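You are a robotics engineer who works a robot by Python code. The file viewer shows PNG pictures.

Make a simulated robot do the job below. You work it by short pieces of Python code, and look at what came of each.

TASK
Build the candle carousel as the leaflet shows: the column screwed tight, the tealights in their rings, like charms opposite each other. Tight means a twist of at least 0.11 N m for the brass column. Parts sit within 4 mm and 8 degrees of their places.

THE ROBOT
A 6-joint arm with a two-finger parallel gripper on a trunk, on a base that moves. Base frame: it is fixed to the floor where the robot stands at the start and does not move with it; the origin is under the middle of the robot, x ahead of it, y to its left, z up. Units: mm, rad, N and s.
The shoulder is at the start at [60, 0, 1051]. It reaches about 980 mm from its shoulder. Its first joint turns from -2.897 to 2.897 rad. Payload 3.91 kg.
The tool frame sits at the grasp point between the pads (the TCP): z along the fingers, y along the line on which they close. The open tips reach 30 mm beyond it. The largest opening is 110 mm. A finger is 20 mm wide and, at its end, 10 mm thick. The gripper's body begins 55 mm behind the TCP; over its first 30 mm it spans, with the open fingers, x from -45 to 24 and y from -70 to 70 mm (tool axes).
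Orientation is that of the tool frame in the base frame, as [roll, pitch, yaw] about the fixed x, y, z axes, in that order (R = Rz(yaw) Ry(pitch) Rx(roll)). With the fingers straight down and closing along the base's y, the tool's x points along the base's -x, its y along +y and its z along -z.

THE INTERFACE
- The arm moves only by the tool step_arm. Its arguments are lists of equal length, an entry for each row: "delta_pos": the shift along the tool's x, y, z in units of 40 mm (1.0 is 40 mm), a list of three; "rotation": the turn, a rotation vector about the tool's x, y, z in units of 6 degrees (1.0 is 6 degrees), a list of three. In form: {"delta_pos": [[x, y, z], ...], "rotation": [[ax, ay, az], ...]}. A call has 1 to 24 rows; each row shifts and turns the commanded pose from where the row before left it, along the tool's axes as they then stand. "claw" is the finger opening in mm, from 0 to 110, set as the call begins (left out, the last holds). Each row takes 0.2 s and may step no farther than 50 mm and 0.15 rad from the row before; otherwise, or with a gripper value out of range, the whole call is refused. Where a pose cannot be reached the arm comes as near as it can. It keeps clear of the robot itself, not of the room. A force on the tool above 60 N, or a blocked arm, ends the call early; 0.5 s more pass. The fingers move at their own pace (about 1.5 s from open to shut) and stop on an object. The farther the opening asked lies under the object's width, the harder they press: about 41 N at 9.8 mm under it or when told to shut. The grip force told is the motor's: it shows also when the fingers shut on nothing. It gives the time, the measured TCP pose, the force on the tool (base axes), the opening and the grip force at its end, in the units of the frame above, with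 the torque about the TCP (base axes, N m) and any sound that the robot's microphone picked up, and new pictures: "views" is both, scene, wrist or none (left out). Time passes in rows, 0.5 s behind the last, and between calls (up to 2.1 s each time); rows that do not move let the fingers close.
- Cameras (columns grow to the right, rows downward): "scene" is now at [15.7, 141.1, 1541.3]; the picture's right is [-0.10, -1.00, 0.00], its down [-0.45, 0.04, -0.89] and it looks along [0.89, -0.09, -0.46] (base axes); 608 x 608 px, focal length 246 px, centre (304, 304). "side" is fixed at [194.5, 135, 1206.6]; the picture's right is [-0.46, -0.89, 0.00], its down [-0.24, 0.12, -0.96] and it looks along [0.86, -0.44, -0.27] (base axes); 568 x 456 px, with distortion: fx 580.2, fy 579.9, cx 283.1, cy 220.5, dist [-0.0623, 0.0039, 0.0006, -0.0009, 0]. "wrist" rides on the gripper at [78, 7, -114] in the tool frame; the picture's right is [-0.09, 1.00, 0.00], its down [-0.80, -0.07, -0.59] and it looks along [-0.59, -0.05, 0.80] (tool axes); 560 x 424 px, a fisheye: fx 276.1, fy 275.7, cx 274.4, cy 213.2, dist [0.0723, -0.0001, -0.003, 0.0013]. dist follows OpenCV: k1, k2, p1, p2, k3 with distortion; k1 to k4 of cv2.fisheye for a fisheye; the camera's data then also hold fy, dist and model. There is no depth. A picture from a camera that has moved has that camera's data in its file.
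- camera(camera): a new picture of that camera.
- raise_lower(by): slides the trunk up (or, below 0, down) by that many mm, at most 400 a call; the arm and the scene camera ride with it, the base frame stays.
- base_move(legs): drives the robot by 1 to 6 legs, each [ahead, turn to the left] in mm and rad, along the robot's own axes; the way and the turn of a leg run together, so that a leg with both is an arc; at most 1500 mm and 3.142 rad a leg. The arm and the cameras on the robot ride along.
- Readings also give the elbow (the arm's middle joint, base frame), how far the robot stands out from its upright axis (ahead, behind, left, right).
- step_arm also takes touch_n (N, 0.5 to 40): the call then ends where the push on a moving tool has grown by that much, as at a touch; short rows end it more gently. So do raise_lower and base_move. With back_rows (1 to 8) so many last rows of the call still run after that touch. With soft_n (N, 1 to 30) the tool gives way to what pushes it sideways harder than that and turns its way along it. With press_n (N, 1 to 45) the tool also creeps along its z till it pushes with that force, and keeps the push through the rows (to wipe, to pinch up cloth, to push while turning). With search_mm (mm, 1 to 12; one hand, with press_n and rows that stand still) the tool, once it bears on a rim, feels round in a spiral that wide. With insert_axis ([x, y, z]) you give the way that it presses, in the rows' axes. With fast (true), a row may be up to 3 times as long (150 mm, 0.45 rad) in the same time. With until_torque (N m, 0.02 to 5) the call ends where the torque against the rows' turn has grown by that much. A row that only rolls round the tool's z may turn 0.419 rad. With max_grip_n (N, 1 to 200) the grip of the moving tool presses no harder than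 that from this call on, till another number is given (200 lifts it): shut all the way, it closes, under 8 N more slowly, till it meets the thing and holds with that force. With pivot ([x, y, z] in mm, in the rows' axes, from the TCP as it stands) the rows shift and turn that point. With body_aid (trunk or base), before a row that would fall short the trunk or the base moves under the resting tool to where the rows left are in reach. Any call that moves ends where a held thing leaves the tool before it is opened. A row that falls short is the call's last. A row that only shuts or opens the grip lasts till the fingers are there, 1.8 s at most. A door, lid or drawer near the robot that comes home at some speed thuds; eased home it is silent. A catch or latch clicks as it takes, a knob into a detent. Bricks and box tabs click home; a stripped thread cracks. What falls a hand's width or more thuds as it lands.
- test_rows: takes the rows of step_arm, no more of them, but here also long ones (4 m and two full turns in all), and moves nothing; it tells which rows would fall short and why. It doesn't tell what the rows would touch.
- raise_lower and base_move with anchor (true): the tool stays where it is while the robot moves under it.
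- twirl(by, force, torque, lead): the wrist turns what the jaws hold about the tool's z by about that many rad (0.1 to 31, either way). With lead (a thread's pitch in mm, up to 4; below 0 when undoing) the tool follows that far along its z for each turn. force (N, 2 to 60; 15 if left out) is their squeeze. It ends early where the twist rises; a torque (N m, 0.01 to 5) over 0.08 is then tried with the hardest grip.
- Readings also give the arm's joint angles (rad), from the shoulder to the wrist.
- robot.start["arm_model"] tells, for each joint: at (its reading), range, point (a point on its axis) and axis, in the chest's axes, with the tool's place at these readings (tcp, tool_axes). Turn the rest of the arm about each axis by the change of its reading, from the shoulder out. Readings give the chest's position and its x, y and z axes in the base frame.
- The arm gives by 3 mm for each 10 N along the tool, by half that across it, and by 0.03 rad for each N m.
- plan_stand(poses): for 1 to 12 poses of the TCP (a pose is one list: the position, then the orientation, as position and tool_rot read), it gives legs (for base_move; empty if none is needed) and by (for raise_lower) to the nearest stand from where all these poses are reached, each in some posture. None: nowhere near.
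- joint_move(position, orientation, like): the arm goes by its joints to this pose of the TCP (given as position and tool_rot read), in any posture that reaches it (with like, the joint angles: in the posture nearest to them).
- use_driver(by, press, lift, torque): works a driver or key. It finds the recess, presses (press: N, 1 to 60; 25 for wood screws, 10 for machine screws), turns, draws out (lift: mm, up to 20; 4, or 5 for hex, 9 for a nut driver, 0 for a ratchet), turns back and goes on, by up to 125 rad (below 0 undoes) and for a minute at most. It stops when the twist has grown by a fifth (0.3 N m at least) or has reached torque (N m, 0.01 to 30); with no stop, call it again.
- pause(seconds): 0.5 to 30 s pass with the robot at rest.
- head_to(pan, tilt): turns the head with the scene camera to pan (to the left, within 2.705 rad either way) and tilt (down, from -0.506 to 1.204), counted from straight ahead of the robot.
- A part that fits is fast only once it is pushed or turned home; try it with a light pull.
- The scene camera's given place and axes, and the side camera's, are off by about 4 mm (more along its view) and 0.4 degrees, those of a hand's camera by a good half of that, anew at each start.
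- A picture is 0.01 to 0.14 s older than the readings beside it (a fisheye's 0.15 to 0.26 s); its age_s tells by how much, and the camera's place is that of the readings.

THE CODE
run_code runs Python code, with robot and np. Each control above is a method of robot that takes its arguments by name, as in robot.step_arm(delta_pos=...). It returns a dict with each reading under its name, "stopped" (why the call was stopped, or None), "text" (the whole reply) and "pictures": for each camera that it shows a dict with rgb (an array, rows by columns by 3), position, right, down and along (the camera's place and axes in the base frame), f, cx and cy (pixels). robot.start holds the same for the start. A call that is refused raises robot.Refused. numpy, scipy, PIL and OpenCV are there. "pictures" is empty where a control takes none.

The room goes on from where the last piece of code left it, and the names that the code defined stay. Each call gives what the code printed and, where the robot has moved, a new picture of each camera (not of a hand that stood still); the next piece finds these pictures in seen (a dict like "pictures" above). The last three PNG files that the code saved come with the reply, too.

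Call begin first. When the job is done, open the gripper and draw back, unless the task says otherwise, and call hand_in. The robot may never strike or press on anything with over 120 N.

Request:
begin()

```text
The code runs in /workdir/runs/start0.
t: 0.0
position: [366.3, -315.2, 1051.7]
tool_rot: [3.141, -0.001, 3.141]
force: [0.4, -0.9, -0.4]
torque: [0.02, 0.01, 0.02]
opening: 109.9
finger_force: 0.1
joint angles: [0.799, 0.19, 0.0, 1.983, 0.0, 0.969, -0.799]
elbow: [139.3, -81.5, 1436.3]
trunk travel left (down, up): [-476.0, 134.0]
robot x, y, heading: [0.4, -0.8, 0.001]
stands out: [424.0, 260.0, 263.0, 385.0]
chest position: [0.3, 0.6, 1052.2]
chest axes: [[1.0, 0.0, -0.0001], [0.0, 1.0, 0.0], [0.0001, 0.0, 1.0]]
head pan, tilt: [-0.096, 0.473]
at 0 s; pictures: scene, wrist, side
```

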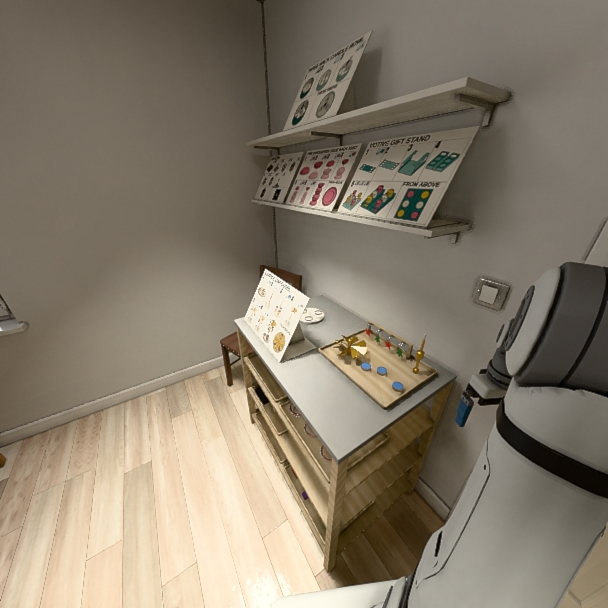

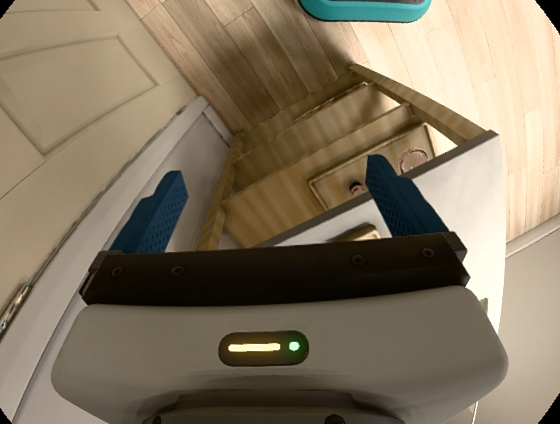

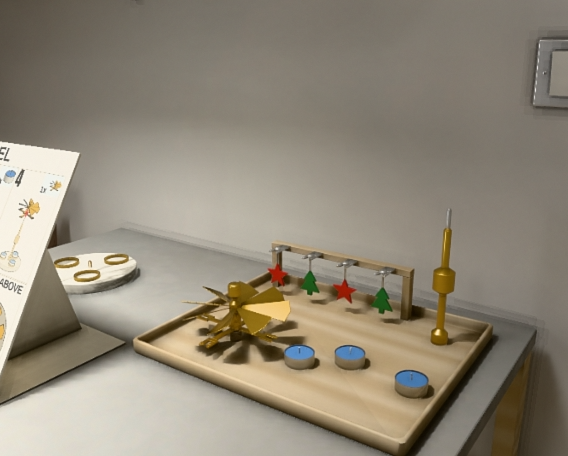

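```python
import cv2, numpy as np
from PIL import Image
s=robot.start
print(s.keys())
for k,v in s.items():
    if k not in('pictures','text'): print(k,v)
for k,p in s['pictures'].items():
    print(k,{a:b for a,b in p.items() if a!='rgb'},p['rgb'].shape)
def crop(p,x0,y0,x1,y1,sc,name):
    im=p['rgb'] if isinstance(p,dict) else p
    c=im[y0:y1,x0:x1]
    c=cv2.resize(c,None,fx=sc,fy=sc,interpolation=cv2.INTER_CUBIC)
    Image.fromarray(c).save(name)
crop(s['pictures']['scene'],220,250,460,430,4,'a.png')
crop(s['pictures']['side'],0,130,568,456,2,'b.png')
```

```text
dict_keys(['stopped', 'text', 't', 'position', 'tool_rot', 'force', 'torque', 'opening', 'finger_force', 'joint angles', 'elbow', 'trunk travel left (down, up)', 'robot x, y, heading', 'stands out', 'chest position', 'chest axes', 'head pan, tilt', 'pictures', 'arm_model'])
stopped None
t 0.0
position [366.3, -315.2, 1051.7]
tool_rot [3.141, -0.001, 3.141]
force [0.4, -0.9, -0.4]
torque [0.02, 0.01, 0.02]
opening 109.9
finger_force 0.1
joint angles [0.799, 0.19, 0.0, 1.983, 0.0, 0.969, -0.799]
elbow [139.3, -81.5, 1436.3]
trunk travel left (down, up) [-476.0, 134.0]
robot x, y, heading [0.4, -0.8, 0.001]
stands out [424.0, 260.0, 263.0, 385.0]
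chest position [0.3, 0.6, 1052.2]
chest axes [[1.0, 0.0, -0.0001], [0.0, 1.0, 0.0], [0.0001, 0.0, 1.0]]
head pan, tilt [-0.096, 0.473]
arm_model {'at': [0.80006, 0.19059, 0.0, 1.98252, 0.0, 0.96831, -0.80006], 'range': [[-2.86234, 2.86234], [-1.46608, 2.05949], [0.0, 0.0], [0.03491, 2.56563], [-2.86234, 2.86234], [-2.00713, 2.00713], [-3.00197, 3.00197]], 'point': [[59.9, 0.0, -159.8], [59.9, 0.0, 0.2], [75.8, -16.3, 118.0], [138.6, -81.0, 385.8], [221.5, -166.3, 349.8], [365.9, -315.0, 207.3], [365.9, -315.0, 137.3]], 'axis': [[0.0001, 0.0, -1.0], [0.7174, 0.6967, 0.0], [0.0, 0.0, 0.0], [0.7174, 0.6967, 0.0], [0.5741, -0.5911, -0.5666], [0.7173, 0.6967, 0.0], [0.0001, -0.0001, -1.0]], 'slides': [False, False, False, False, False, False, False], 'tcp': [365.9, -315.1, 2.3], 'tool_axes': [[-1.0, -0.0001, -0.0001], [-0.0001, 1.0, -0.0001], [0.0001, -0.0001, -1.0]]}
scene {'position': array([  15.7,  141.1, 1541.3]), 'right': array([-0.0961, -0.9954,  0.    ]), 'down': array([-0.4541,  0.0438, -0.8899]), 'along': array([ 0.8858, -0.0855, -0.4562]), 'f': 245.8, 'cx': 304.0, 'cy': 304.0, 'age_s': 0.044} (608, 608, 3)
wrist {'position': array([ 287.3, -307.8, 1166.9]), 'right': array([ 8.810e-02,  9.961e-01, -3.000e-04]), 'down': array([ 0.8013, -0.0707,  0.5941]), 'along': array([ 0.5918, -0.0526, -0.8044]), 'f': 276.1, 'cx': 274.4, 'cy': 213.2, 'fy': 275.7, 'dist': array([ 0.0723, -0.0001, -0.003 ,  0.0013]), 'model': 'fisheye', 'age_s': 0.217} (424, 560, 3)
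side {'position': array([ 194.5,  135. , 1206.6]), 'right': array([-0.4579, -0.889 ,  0.    ]), 'down': array([-0.2411,  0.1242, -0.9625]), 'along': array([ 0.8557, -0.4407, -0.2712]), 'f': 580.2, 'cx': 283.1, 'cy': 220.5, 'fy': 579.9, 'dist': array([-0.0623,  0.0039,  0.0006, -0.0009,  0.    ]), 'model': 'radial', 'age_s': 0.037} (456, 568, 3)
at 0 s; pictures: a.png, b.png
```

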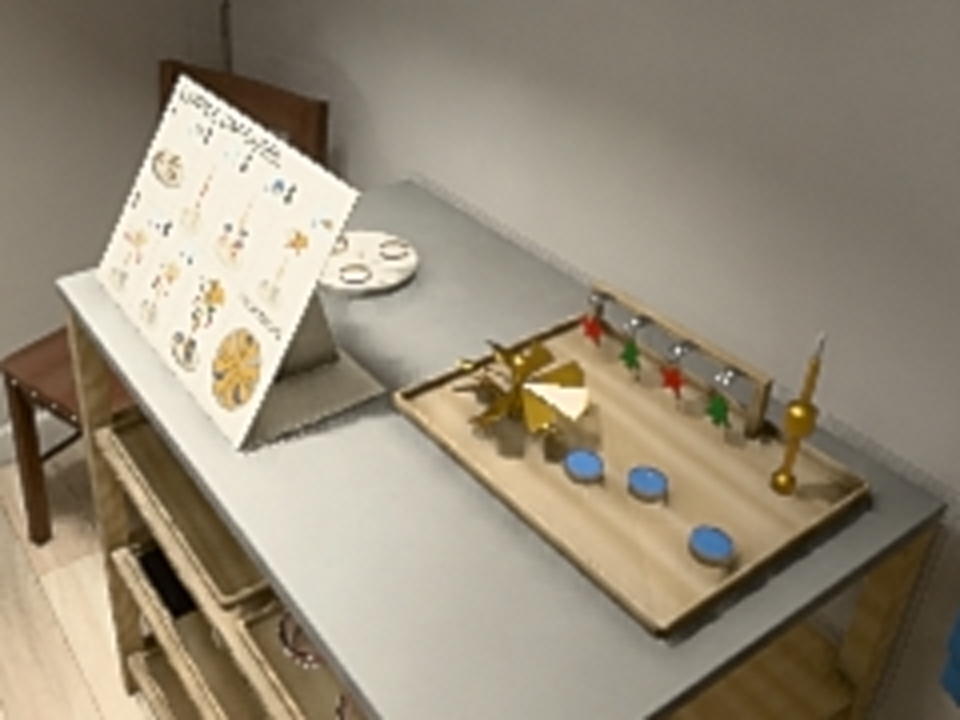

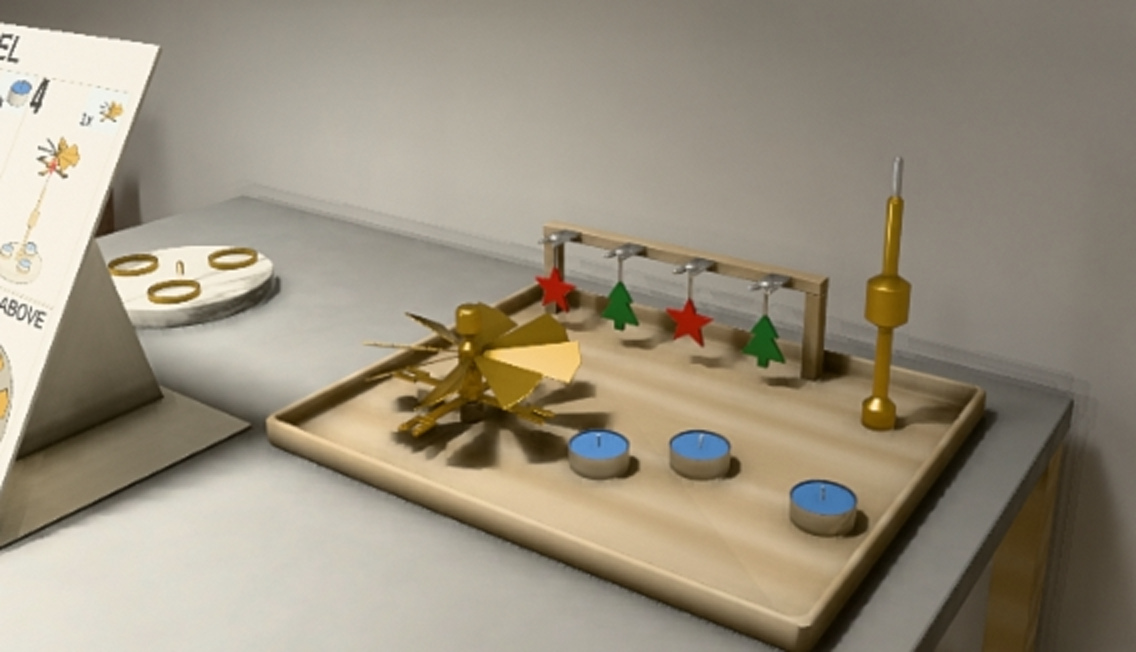

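```python
from scipy.spatial.transform import Rotation as Rot
np.set_printoptions(precision=1,suppress=True,linewidth=150)
def camR(p): return np.stack([p['right'],p['down'],p['along']],1)
def KD(p):
    return np.array([[p['f'],0,p['cx']],[0,p.get('fy',p['f']),p['cy']],[0,0,1.]]), p.get('dist')
def ray(p,u,v):
    K,D=KD(p); pt=np.array([[[u,v]]],float)
    if p.get('model')=='fisheye': x,y=cv2.fisheye.undistortPoints(pt,K,np.array(D,float))[0,0]
    elif D is not None: x,y=cv2.undistortPoints(pt,K,np.array(D,float))[0,0]
    else: x,y=(u-p['cx'])/p['f'],(v-p['cy'])/p['f']
    d=camR(p)@np.array([x,y,1.]); return np.array(p['position'],float),d/np.linalg.norm(d)
def proj(p,X):
    X=np.atleast_2d(np.array(X,float)); c=(X-p['position'])@camR(p); K,D=KD(p)
    if p.get('model')=='fisheye':
        r=np.hypot(c[:,0],c[:,1]); th=np.arctan2(r,c[:,2]); D=np.array(D)
        td=th*(1+D[0]*th**2+D[1]*th**4+D[2]*th**6+D[3]*th**8); s=td/np.maximum(r,1e-9)
        o=np.stack([K[0,0]*c[:,0]*s+K[0,2],K[1,1]*c[:,1]*s+K[1,2]],1)
    else:
        o=cv2.projectPoints(c,np.zeros(3),np.zeros(3),K,np.zeros(5) if D is None else np.array(D,float))[0][:,0]
    return o
def tri(*obs):
    A=np.zeros((3,3));b=np.zeros(3);rs=[]
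    for p,u,v in obs:
        o,d=ray(p,u,v);M=np.eye(3)-np.outer(d,d);A+=M;b+=M@o;rs.append((o,M))
    X=np.linalg.solve(A,b);return X,np.array([np.linalg.norm(M@(X-o)) for o,M in rs])
def onz(p,u,v,z):
    o,d=ray(p,u,v);return o+d*(z-o[2])/d[2]
S0=s['pictures']['scene'];D0=s['pictures']['side']
def a(u,v): return (S0,220+(u+.5)/4-.5,250+(v+.5)/4-.5)
def b(u,v): return (D0,(u+.5)/2-.5,130+(v+.5)/2-.5)
for n,x,y in [('t1',(584,465),(598,441)),('t2',(647,482),(700,441)),('t3',(711,543),(823,495)),('coltop',(823,335),(898,158)),('colfoot',(783,483),(879,412)),('leafcorner',(359,195),(160,45)),('traycorner',(394,398),(268,420)),('tray2',(662,630),(805,630)),('tablecorner',(945,506),(1072,400)),('tabfar',(408,180),(243,197)),('star',(593,329),(555,290)),('tree',(718,411),(765,343)),('ring',(354,272),(174,291)),('ring2',(394,249),(232,258))]:
    print(n,*tri(a(*x),b(*y)))
```

```text
t1 [ 783.5 -191.5  842.8] [0.3 0.3]
t2 [ 747.8 -245.5  846.7] [0.3 0.3]
t3 [ 663.9 -276.4  843.8] [1. 1.]
coltop [ 745.6 -392.  1016.9] [0.8 0.8]
colfoot [ 743.5 -391.1  835.2] [1.4 1.4]
leafcorner [ 929.4   33.  1096.2] [2.6 2.6]
traycorner [924.2 -11.7 835.2] [0.7 0.7]
tray2 [ 579.3 -196.4  834.4] [1.7 1.7]
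tablecorner [ 706.8 -546.3  824.2] [1.5 1.5]
tabfar [1576.6 -133.9  806.1] [1.1 1.1]
star [1019.3 -279.1  850.7] [0.4 0.4]
tree [ 835.5 -359.6  858.1] [1.6 1.6]
ring [1230.9    1.4  826.3] [1.5 1.5]
ring2 [1287.2  -64.   829.9] [2.4 2.4]
at 0 s; pictures: none, as the robot has not moved
```

```python
for n,(u,v) in dict(near=(338,459),left=(235,320),right=(456,376),far=(322,295),lf1=(280,362),lf2=(245,318)).items(): print(n,onz(S0,u,v,820))
for n,(u,v) in dict(leg=(330,571),wall1=(0,447),wall2=(222,365),chair=(229,386)).items(): print(n,onz(S0,u,v,0))
ims=[]
for pan in (1.0,2.2,-1.6):
    r=robot.head_to(pan=pan,tilt=0.7); ims.append(r['pictures']['scene']['rgb'])
Image.fromarray(np.hstack(ims)).save('a.png')
r=robot.head_to(pan=0,tilt=0.6)
```

```text
near [431.3   2.4 820. ]
left [1254.8  417.2  820. ]
right [ 713.3 -551.4  820. ]
far [1540.3 -131.3  820. ]
lf1 [868.9 164.9 820. ]
lf2 [1272.2  363.   820. ]
leg [429.9 -14.    0. ]
wall1 [1187.5 1994.4    0. ]
wall2 [1848.7  727.2    0. ]
chair [1578.6  617.6    0. ]
at 9 s; pictures: scene, wrist, side, a.png
```

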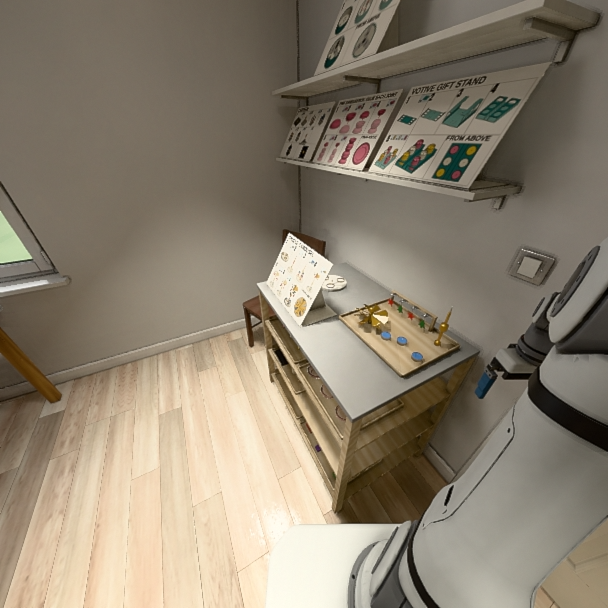

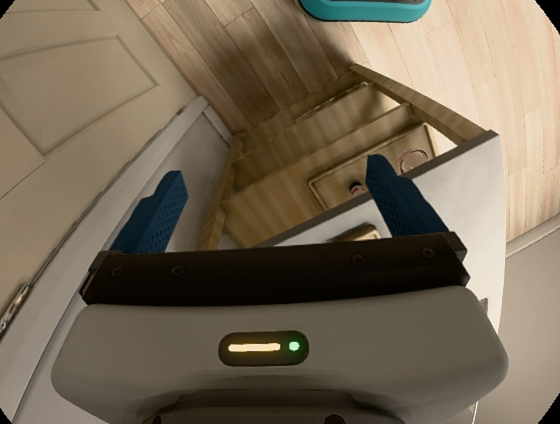

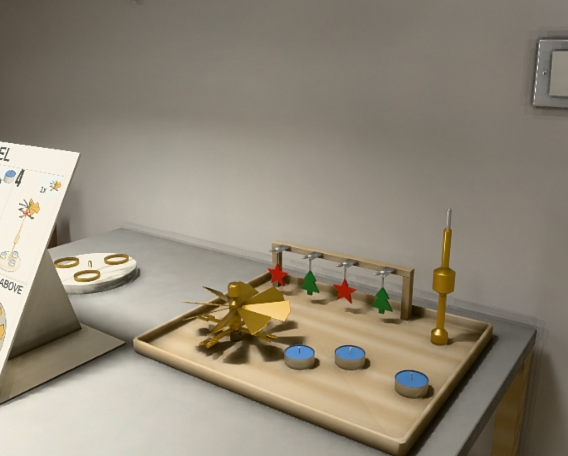

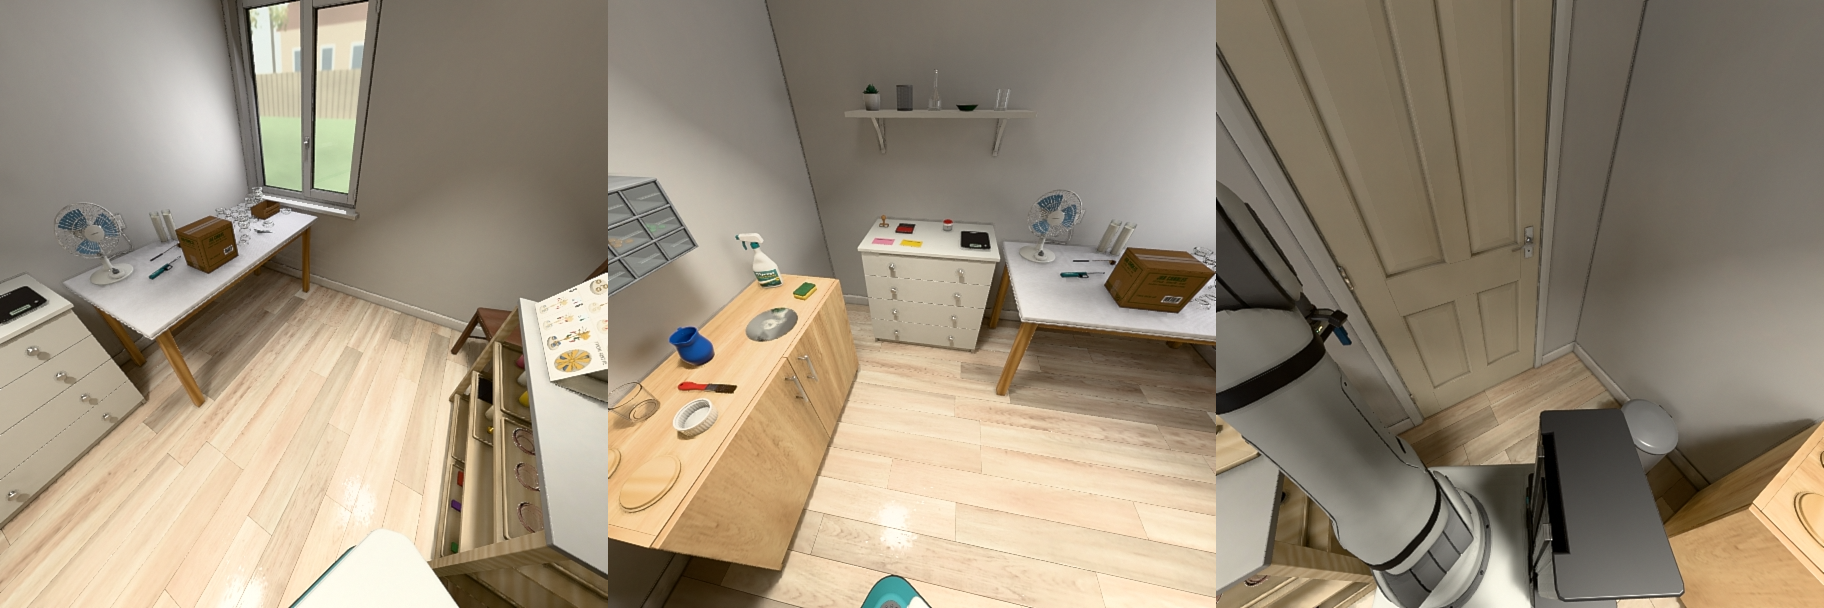

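```python
H0=np.radians(26.8-90); O0=np.array([431.3,2.4,0]); RT=Rot.from_euler('z',H0).as_matrix()
def toT(X): return (np.array(X,float)-O0)@RT
def toB(X): return RT@np.array(X,float)+O0
def camT(p):
    q=dict(p); q['position']=toT(p['position'])
    for k in('right','down','along'): q[k]=np.array(p[k])@RT
    return q
last=s
def upd(r):
    global last; last=r; return r
def pose(r=None):
    r=r or last
    return toT(r['position']), RT.T@Rot.from_euler('xyz',r['tool_rot']).as_matrix()
def basepose(r=None):
    r=r or last; x,y,h=r['robot x, y, heading']; return toT([x,y,0])[:2], (h-H0+np.pi)%(2*np.pi)-np.pi
def show(r=None):
    r=r or last; p,R=pose(r)
    print('t',r['t'],'p',p,'x',np.round(R[:,0],3).tolist(),'z',np.round(R[:,2],3).tolist(),'F',np.array(r['force'])@RT,'T',np.round(np.array(r['torque'])@RT,3).tolist(),'open',r['opening'],r['finger_force'],'stop',r['stopped'])
r=upd(robot.raise_lower(by=130)); show()
bp,bh=basepose(); print(bp,bh)
def legs_to(x,y,h):
    bp,bh=basepose(); d=np.array([x,y])-bp; a=np.arctan2(d[1],d[0]); w=lambda t:(t+np.pi)%(2*np.pi)-np.pi
    return [[0,float(w(a-bh))],[float(np.linalg.norm(d)),0],[0,float(w(h-a))]]
L=legs_to(-620,-150,np.pi/2); print(L)
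r=upd(robot.base_move(legs=L)); print(r['text']); print(basepose())
```

```text
t 11.3 p [ 253.9 -201.8 1181.8] x [-0.451, -0.892, 0.001] z [-0.001, -0.001, -1.0] F [ 0.5 -0.3  0.8] T [-0.018, 0.009, -0.01] open 109.9 0.0 stop None
[-191.4 -386.1] 1.1040480872604164
[[0, 1.5340874480496982], [489.2834917573206, 0], [0, -1.0673392085152185]]
t: 22.1
position: [477.4, 382.2, 1181.7]
tool_rot: [3.141, -0.001, -2.666]
force: [-0.4, -0.7, 0.1]
torque: [-0.02, 0.02, -0.01]
opening: 109.9
finger_force: 0.0
joint angles: [0.799, 0.19, 0.0, 1.981, 0.0, 0.972, -0.801]
elbow: [167.0, 484.9, 1567.7]
trunk travel left (down, up): [-605.0, 5.0]
robot x, y, heading: [9.3, 497.0, 0.471]
stands out: [425.0, 260.0, 263.0, 385.0]
chest position: [9.3, 494.3, 1180.5]
chest axes: [[0.8902, 0.4555, -0.0003], [-0.4555, 0.8902, -0.0002], [0.0002, 0.0003, 1.0]]
head pan, tilt: [-0.002, 0.6]
(array([-631.7, -153.7]), np.float64(1.5740480872604161))
at 22 s; pictures: scene, wrist, side
```

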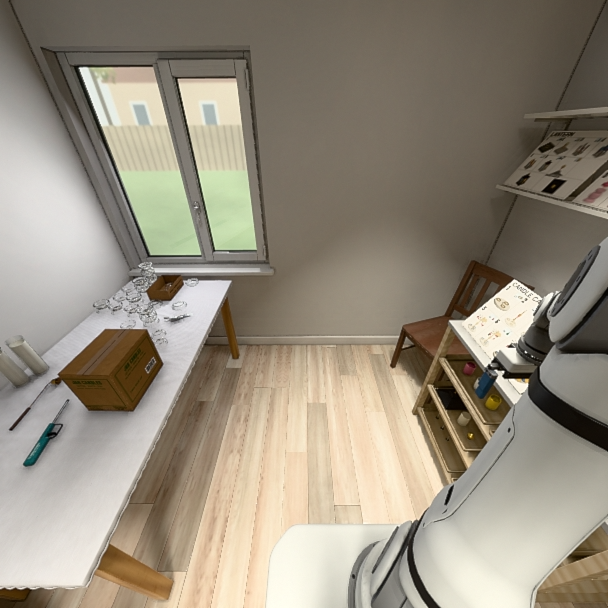

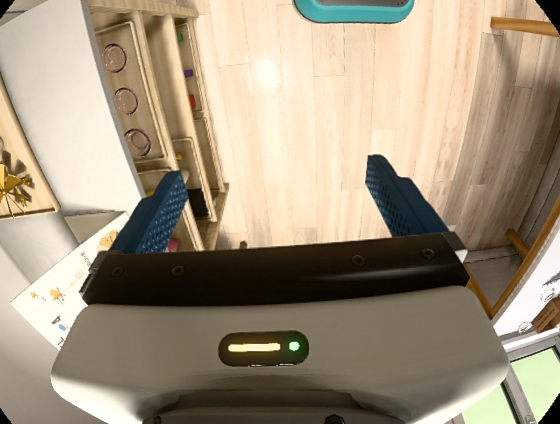

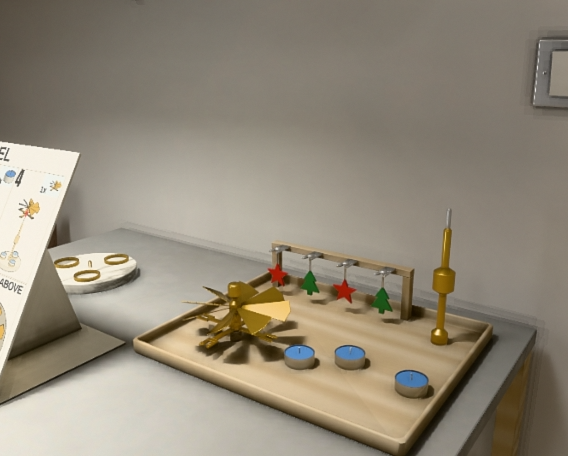

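```python
r=upd(robot.base_move(legs=[[740,0],[0,-1.574]])); print(r['stopped'],basepose()); show()
SC=camT(r['pictures']['scene'])
crop(SC,154,154,454,454,3,'a.png')
```

```text
None (array([-632.4,  598.9]), np.float64(0.002048087260416054))
t 31.8 p [-264.7  283.8 1182.6] x [-1.0, -0.007, -0.002] z [0.002, -0.001, -1.0] F [-1.2 -0.6  0.4] T [0.0, 0.0, -0.01] open 109.9 0.1 stop None
at 32 s; pictures: scene, wrist, side, a.png
```

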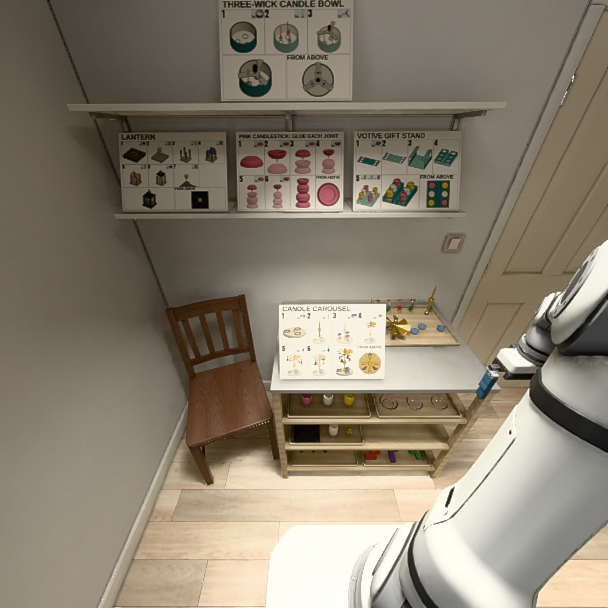

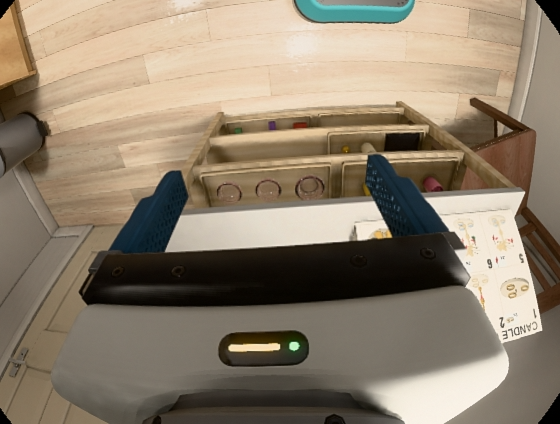

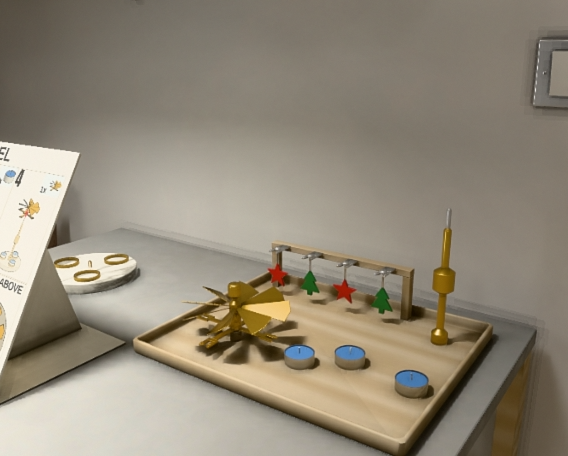

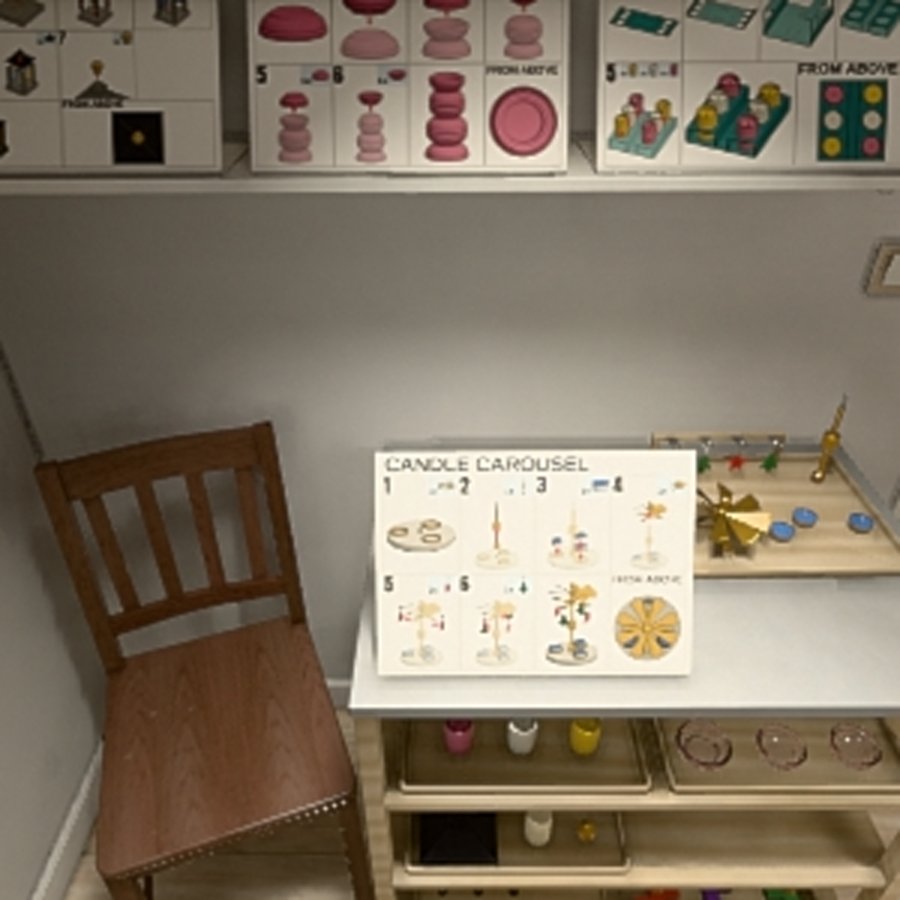

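```python
def rows_between(p0,R0,p1,R1,step=35,astep=0.12,n=None):
    rv=Rot.from_matrix(R0.T@R1).as_rotvec(); d=np.array(p1,float)-p0
    n=n or max(1,int(np.ceil(max(np.linalg.norm(d)/step,np.linalg.norm(rv)/astep))))
    dp=[];dr=[];R=R0.copy();dR=Rot.from_rotvec(rv/n).as_matrix()
    for i in range(n):
        dp.append((R.T@d/n/40).tolist()); dr.append((rv/n/np.radians(6)).tolist()); R=R@dR
    return dp,dr
def test(p,R=None):
    p0,R0=pose(); R=R0 if R is None else R
    dp,dr=rows_between(p0,R0,p,R,n=12)
    return robot.test_rows(delta_pos=dp,rotation=dr)['text']
def move(p,R=None,step=35,astep=0.12,hold=0,quiet=False,**kw):
    p0,R0=pose(); R=R0 if R is None else R
    dp,dr=rows_between(p0,R0,p,R,step,astep)
    dp+=[[0,0,0]]*hold; dr+=[[0,0,0]]*hold
    for i in range(0,len(dp),24):
        r=upd(robot.step_arm(delta_pos=dp[i:i+24],rotation=dr[i:i+24],**kw))
        if r['stopped']: print('STOP',r['stopped']); break
    if not quiet: show()
    return r
def Rtool(yaw=0,pitch=0):
    # yaw (deg) about Z: 0 = camera on the robot's side; pitch (deg): fingers lean away from the camera side
    return Rot.from_euler('z',yaw,degrees=True).as_matrix()@Rot.from_euler('y',-pitch,degrees=True).as_matrix()@np.diag([-1.,1,-1])
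def snap(c='wrist'):
    r=robot.camera(camera=c); return camT(r['pictures'][c])
def rectify(p,o,ex,ey,w,h,res):
    # picture of the plane o+i*ex+j*ey
    ii,jj=np.meshgrid(np.arange(int(w*res))/res,np.arange(int(h*res))/res)
    X=np.array(o,float)+ii.reshape(-1,1)*np.array(ex,float)+jj.reshape(-1,1)*np.array(ey,float)
    uv=proj(p,X).astype(np.float32).reshape(ii.shape+(2,))
    return cv2.remap(p['rgb'],uv[...,0],uv[...,1],cv2.INTER_CUBIC)
print(Rtool(0,46))
print(test([-60,690,1120],Rtool(0,46)))
```

```text
[[-0.7  0.   0.7]
 [ 0.   1.   0. ]
 [-0.7  0.  -0.7]]
would fall short: row 10, 11, 12 (row 10: the arm can't take that pose from this posture; short by 18.0 mm and 0.035 rad; another posture of the arm reaches the last pose; with body_aid the robot looks for a place from which the rows are in reach)
at 32 s; pictures: scene, wrist, side
```

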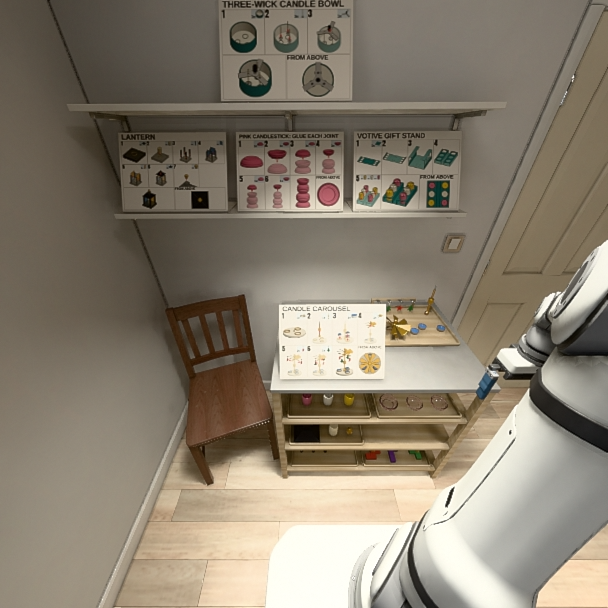

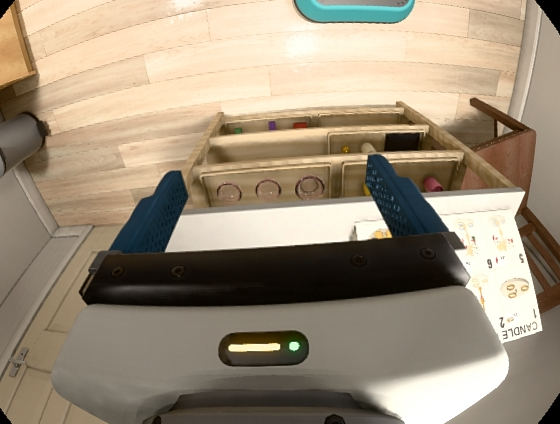

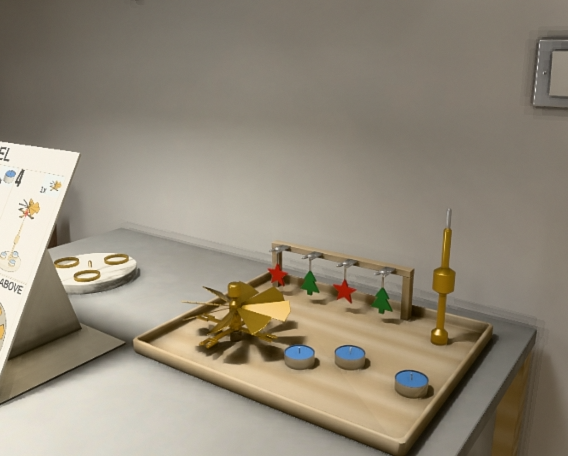

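```python
from scipy.optimize import least_squares
AM=s['arm_model']; q0=np.array(AM['at']); PT=np.array(AM['point']); AX=np.array(AM['axis']); RNG=np.array(AM['range'])
def fk(q,full=False):
    R=np.eye(3);t=np.zeros(3);pts=[]
    for i in range(7):
        pts.append(R@PT[i]+t)
        if i==2: continue
        Ri=Rot.from_rotvec(AX[i]/np.linalg.norm(AX[i])*(q[i]-q0[i])).as_matrix()
        t=t+R@(PT[i]-Ri@PT[i]); R=R@Ri
    p=R@np.array(AM['tcp'])+t; Rt=R@np.array(AM['tool_axes']).T
    return (p,Rt,np.array(pts)) if full else (p,Rt)
def chest(r=None):
    r=r or last; return toT(r['chest position']), RT.T@np.array(r['chest axes']).T
def ik(p,R,q=None,ch=None):
    c,Rc=ch or chest(); pc=Rc.T@(np.array(p,float)-c); Rr=Rc.T@R
    q=np.array(last['joint angles'] if q is None else q,float); idx=[0,1,3,4,5,6]
    def f(x):
        qq=np.zeros(7);qq[idx]=x;a,b=fk(qq);return np.r_[a-pc,200*Rot.from_matrix(Rr.T@b).as_rotvec()]
    o=least_squares(f,np.clip(q[idx],RNG[idx,0]+1e-3,RNG[idx,1]-1e-3),bounds=(RNG[idx,0],RNG[idx,1]))
    qq=np.zeros(7);qq[idx]=o.x;return qq,np.linalg.norm(o.fun)
c,Rc=chest(); print(c+Rc@fk(last['joint angles'])[0],pose()[0])
for dz in(0,-150,-300):
  for pit in (25,46):
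    for P in([-60,690,1120],[40,690,1050]):
        q,e=ik(P,Rtool(0,pit),ch=(c+[0,0,dz],Rc)); print(dz,pit,P,np.round(q,2).tolist(),round(e,1))
```

```text
[-264.6  283.9 1184.3] [-264.7  283.8 1182.6]
0 25 [-60, 690, 1120] [-0.21, 0.3, 0.0, 2.09, -0.28, 0.33, 0.45] 0.0
0 25 [40, 690, 1050] [-0.17, 0.61, 0.0, 1.81, -0.25, 0.3, 0.39] 0.0
0 46 [-60, 690, 1120] [-0.24, 0.28, 0.0, 2.3, 0.67, -0.28, -0.48] 0.0
0 46 [40, 690, 1050] [-0.19, 0.59, 0.0, 2.02, 0.49, -0.3, -0.34] 0.0
-150 25 [-60, 690, 1120] [-0.21, 0.11, 0.0, 1.88, -0.14, 0.72, 0.29] 0.0
-150 25 [40, 690, 1050] [-0.17, 0.4, 0.0, 1.68, -0.12, 0.63, 0.26] 0.0
-150 46 [-60, 690, 1120] [-0.24, 0.02, 0.0, 2.13, -0.7, 0.28, 0.85] 0.0
-150 46 [40, 690, 1050] [-0.19, 0.32, 0.0, 1.93, 2.14, -0.17, -2.01] 0.0
-300 25 [-60, 690, 1120] [-0.21, 0.07, 0.0, 1.53, -0.1, 1.12, 0.24] 0.0
-300 25 [40, 690, 1050] [-0.17, 0.32, 0.0, 1.39, -0.09, 1.01, 0.2] 0.0
-300 46 [-60, 690, 1120] [-0.24, -0.08, 0.0, 1.81, -0.29, 0.65, 0.41] 0.0
-300 46 [40, 690, 1050] [-0.19, 0.18, 0.0, 1.7, -0.3, 0.49, 0.4] 0.0
at 32 s; pictures: none, as the robot has not moved
```

```python
move([-200,600,1330],Rtool(0,10))
upd(robot.raise_lower(by=-250)); show()
print(test([-40,690,1040],Rtool(0,35)))
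r=move([-40,690,1040],Rtool(0,35),hold=2)
W=snap()
ey=np.array([-142,0,-276.]);ey/=np.linalg.norm(ey)
Image.fromarray(rectify(W,[205,950,1110],[0,-1,0],ey,520,350,2.5)).save('a.png')
```

```text
t 34.5 p [-199.1  600.1 1328.6] x [-0.985, 0.002, -0.17] z [0.17, 0.001, -0.985] F [-0.7 -0.2 -0.4] T [0.013, 0.004, -0.01] open 109.9 0.2 stop None
t 38.1 p [-199.3  600.2 1079.9] x [-0.985, 0.002, -0.172] z [0.172, 0.002, -0.985] F [ 0.8  0.3 -0.2] T [0.018, -0.009, 0.0] open 109.9 0.1 stop None
every row is in reach
t 40.0 p [ -39.8  690.2 1039.2] x [-0.818, -0.006, -0.575] z [0.575, 0.002, -0.818] F [ 0.  -0.4 -0.1] T [-0.005, -0.009, 0.03] open 109.9 0.1 stop None
at 40 s; pictures: scene, wrist, side, a.png
```

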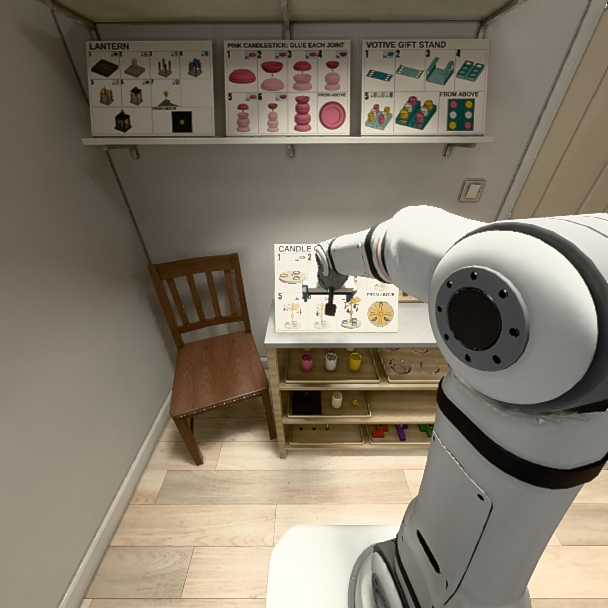

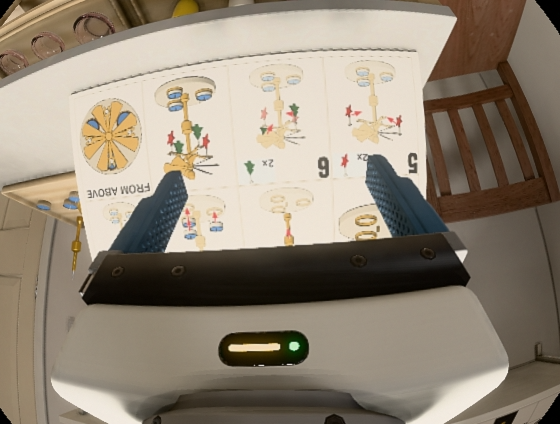

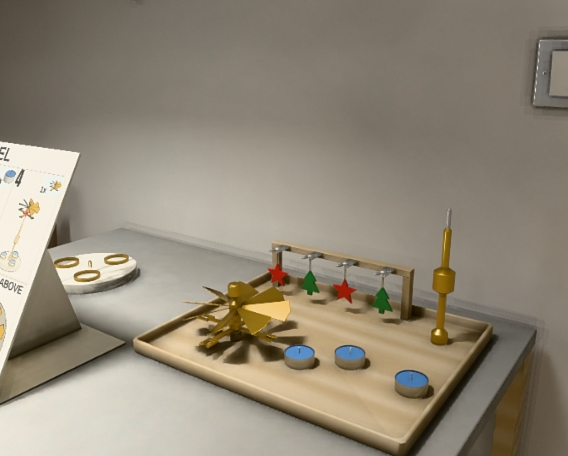

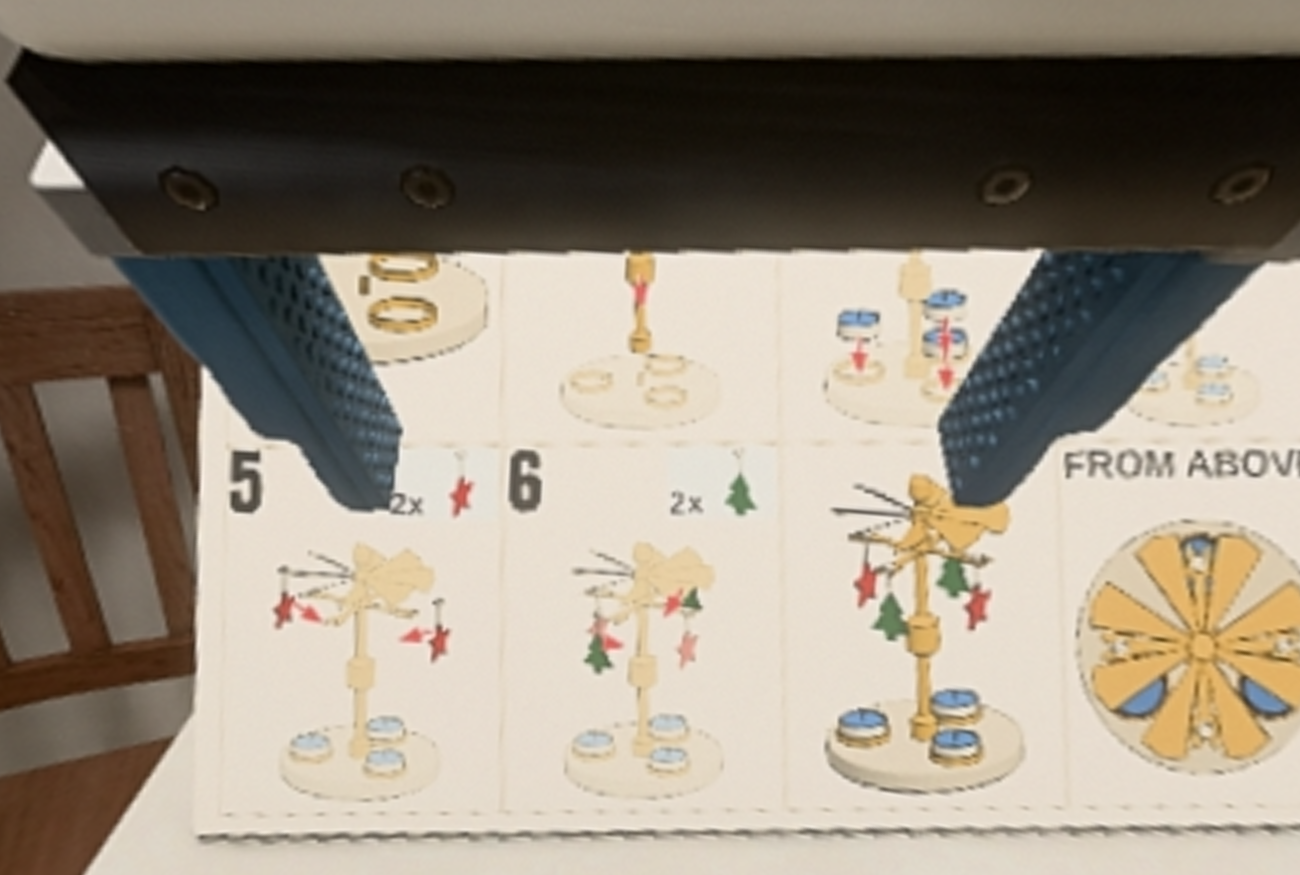

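```python
S1=camT(seen['scene']); S0T=camT(S0); D0T=camT(D0)
for n,o in dict(BL=[(SC,279.5,378.5),(S1,276,333),(W,416,51),(S0T,245,318)],BR=[(SC,384,378.5),(S1,397.5,332),(W,70,95),(S0T,280,362)],TL=[(SC,278.5,303.5),(S1,274.5,244),(S0T,265,268)],TR=[(SC,386,303.5),(S0T,309.5,298.5),(D0T,80,152)],
  shelfL=[(SC,114,215),(S1,82,141),(S0T,251,202)],shelfR=[(SC,467,214),(S1,494,139),(S0T,428,234)],shelf2R=[(SC,505,104),(S0T,468,80)]).items(): print(n,*tri(*o))
r=move([-10,690,1140],Rtool(0,42),hold=2)
W2=snap()
Image.fromarray(rectify(W2,[205,950,1110],[0,-1,0],ey,600,350,2.5)).save('a.png')
```

```text
BL [ 30.8 850.5 847.7] [ 0.9  5.5  5.6 11.7]
BR [ 33.4 428.8 846.8] [2.5 3.6 4.6 5.6]
TL [ 177.9  851.8 1113.5] [0.5 5.  4.5]
TR [ 180.   429.8 1108.4] [4.9 3.3 8. ]
shelfL [ 389.8 1514.1 1392.7] [4.  1.8 5.6]
shelfR [ 379.4  111.9 1400.7] [3.8 0.7 3.5]
shelf2R [ 393.9  108.8 1740.9] [1.3 1.3]
t 41.4 p [ -11.3  690.5 1139.1] x [-0.745, 0.006, -0.667] z [0.667, -0.004, -0.745] F [ 0.2  0.4 -1.1] T [0.013, 0.004, -0.02] open 109.9 0.0 stop None
at 41 s; pictures: scene, wrist, side, a.png
```

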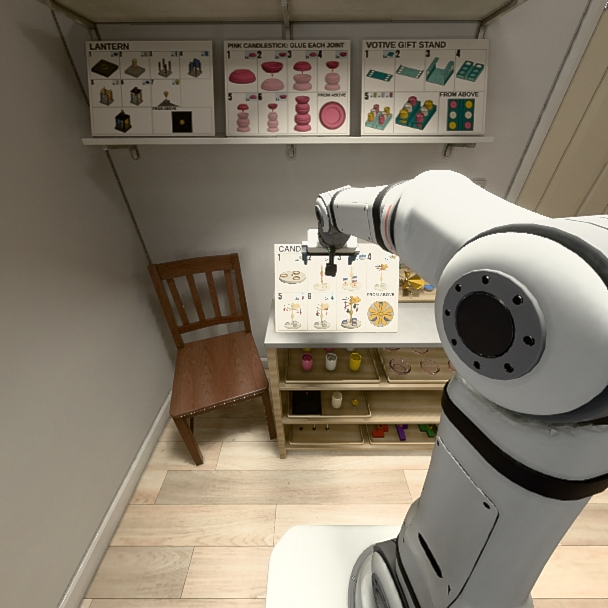

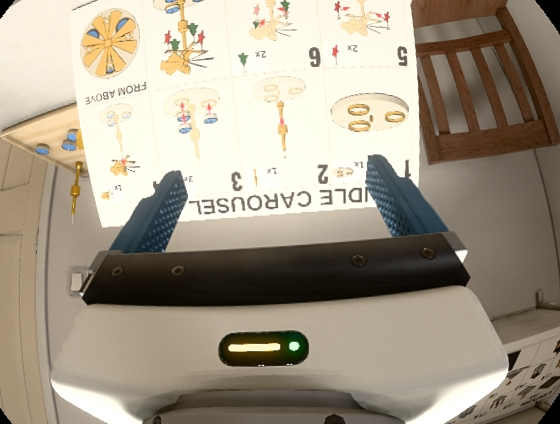

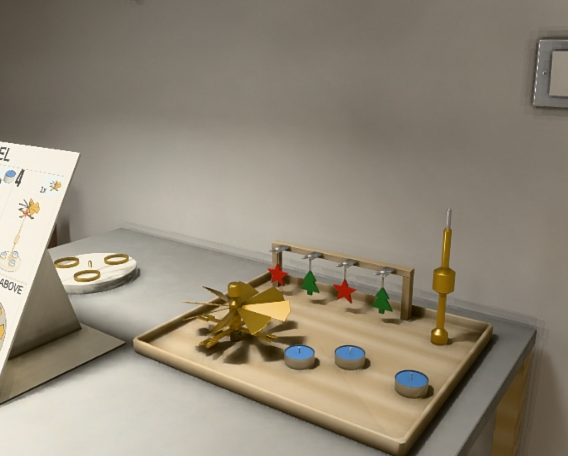

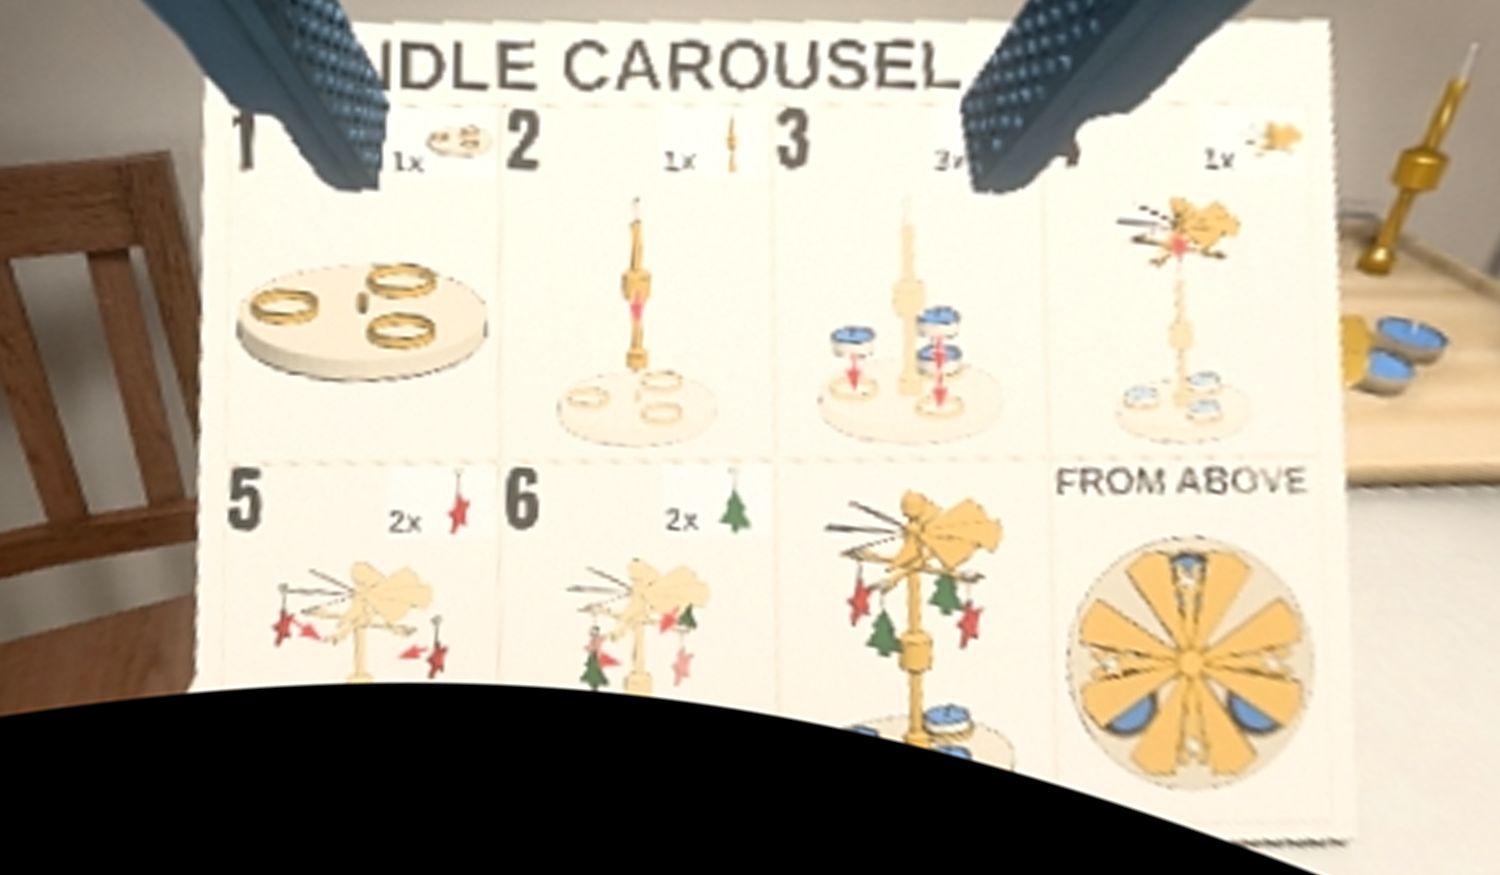

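```python
LB=np.array([32,851,847.]); LT=np.array([179,851,1111.]); ey=(LB-LT)/np.linalg.norm(LB-LT); nL=np.array([ey[2],0,-ey[0]]); print(nL)
r=move([-20,745,985],Rtool(0,42),hold=2); W3=snap()
Image.fromarray(rectify(W3,LT+ey*140,[0,-1,0],ey,215,160,6)).save('a.png')
r=move([-20,535,985],Rtool(0,42),hold=2); W4=snap()
Image.fromarray(rectify(W4,LT+ey*140+[0,-207,0],[0,-1,0],ey,215,160,6)).save('b.png')
```

```text
[-0.9  0.   0.5]
t 43.1 p [-18.4 745.8 985.7] x [-0.745, -0.002, -0.667] z [0.667, 0.001, -0.745] F [ 0.   0.2 -0.6] T [-0.036, -0.004, 0.02] open 109.9 0.0 stop None
t 45.0 p [-21.1 535.  985.9] x [-0.738, -0.0, -0.674] z [0.674, 0.003, -0.738] F [ 0.   0.7 -0.4] T [-0.031, 0.027, 0.0] open 109.9 0.0 stop None
at 45 s; pictures: scene, wrist, side, a.png, b.png
```

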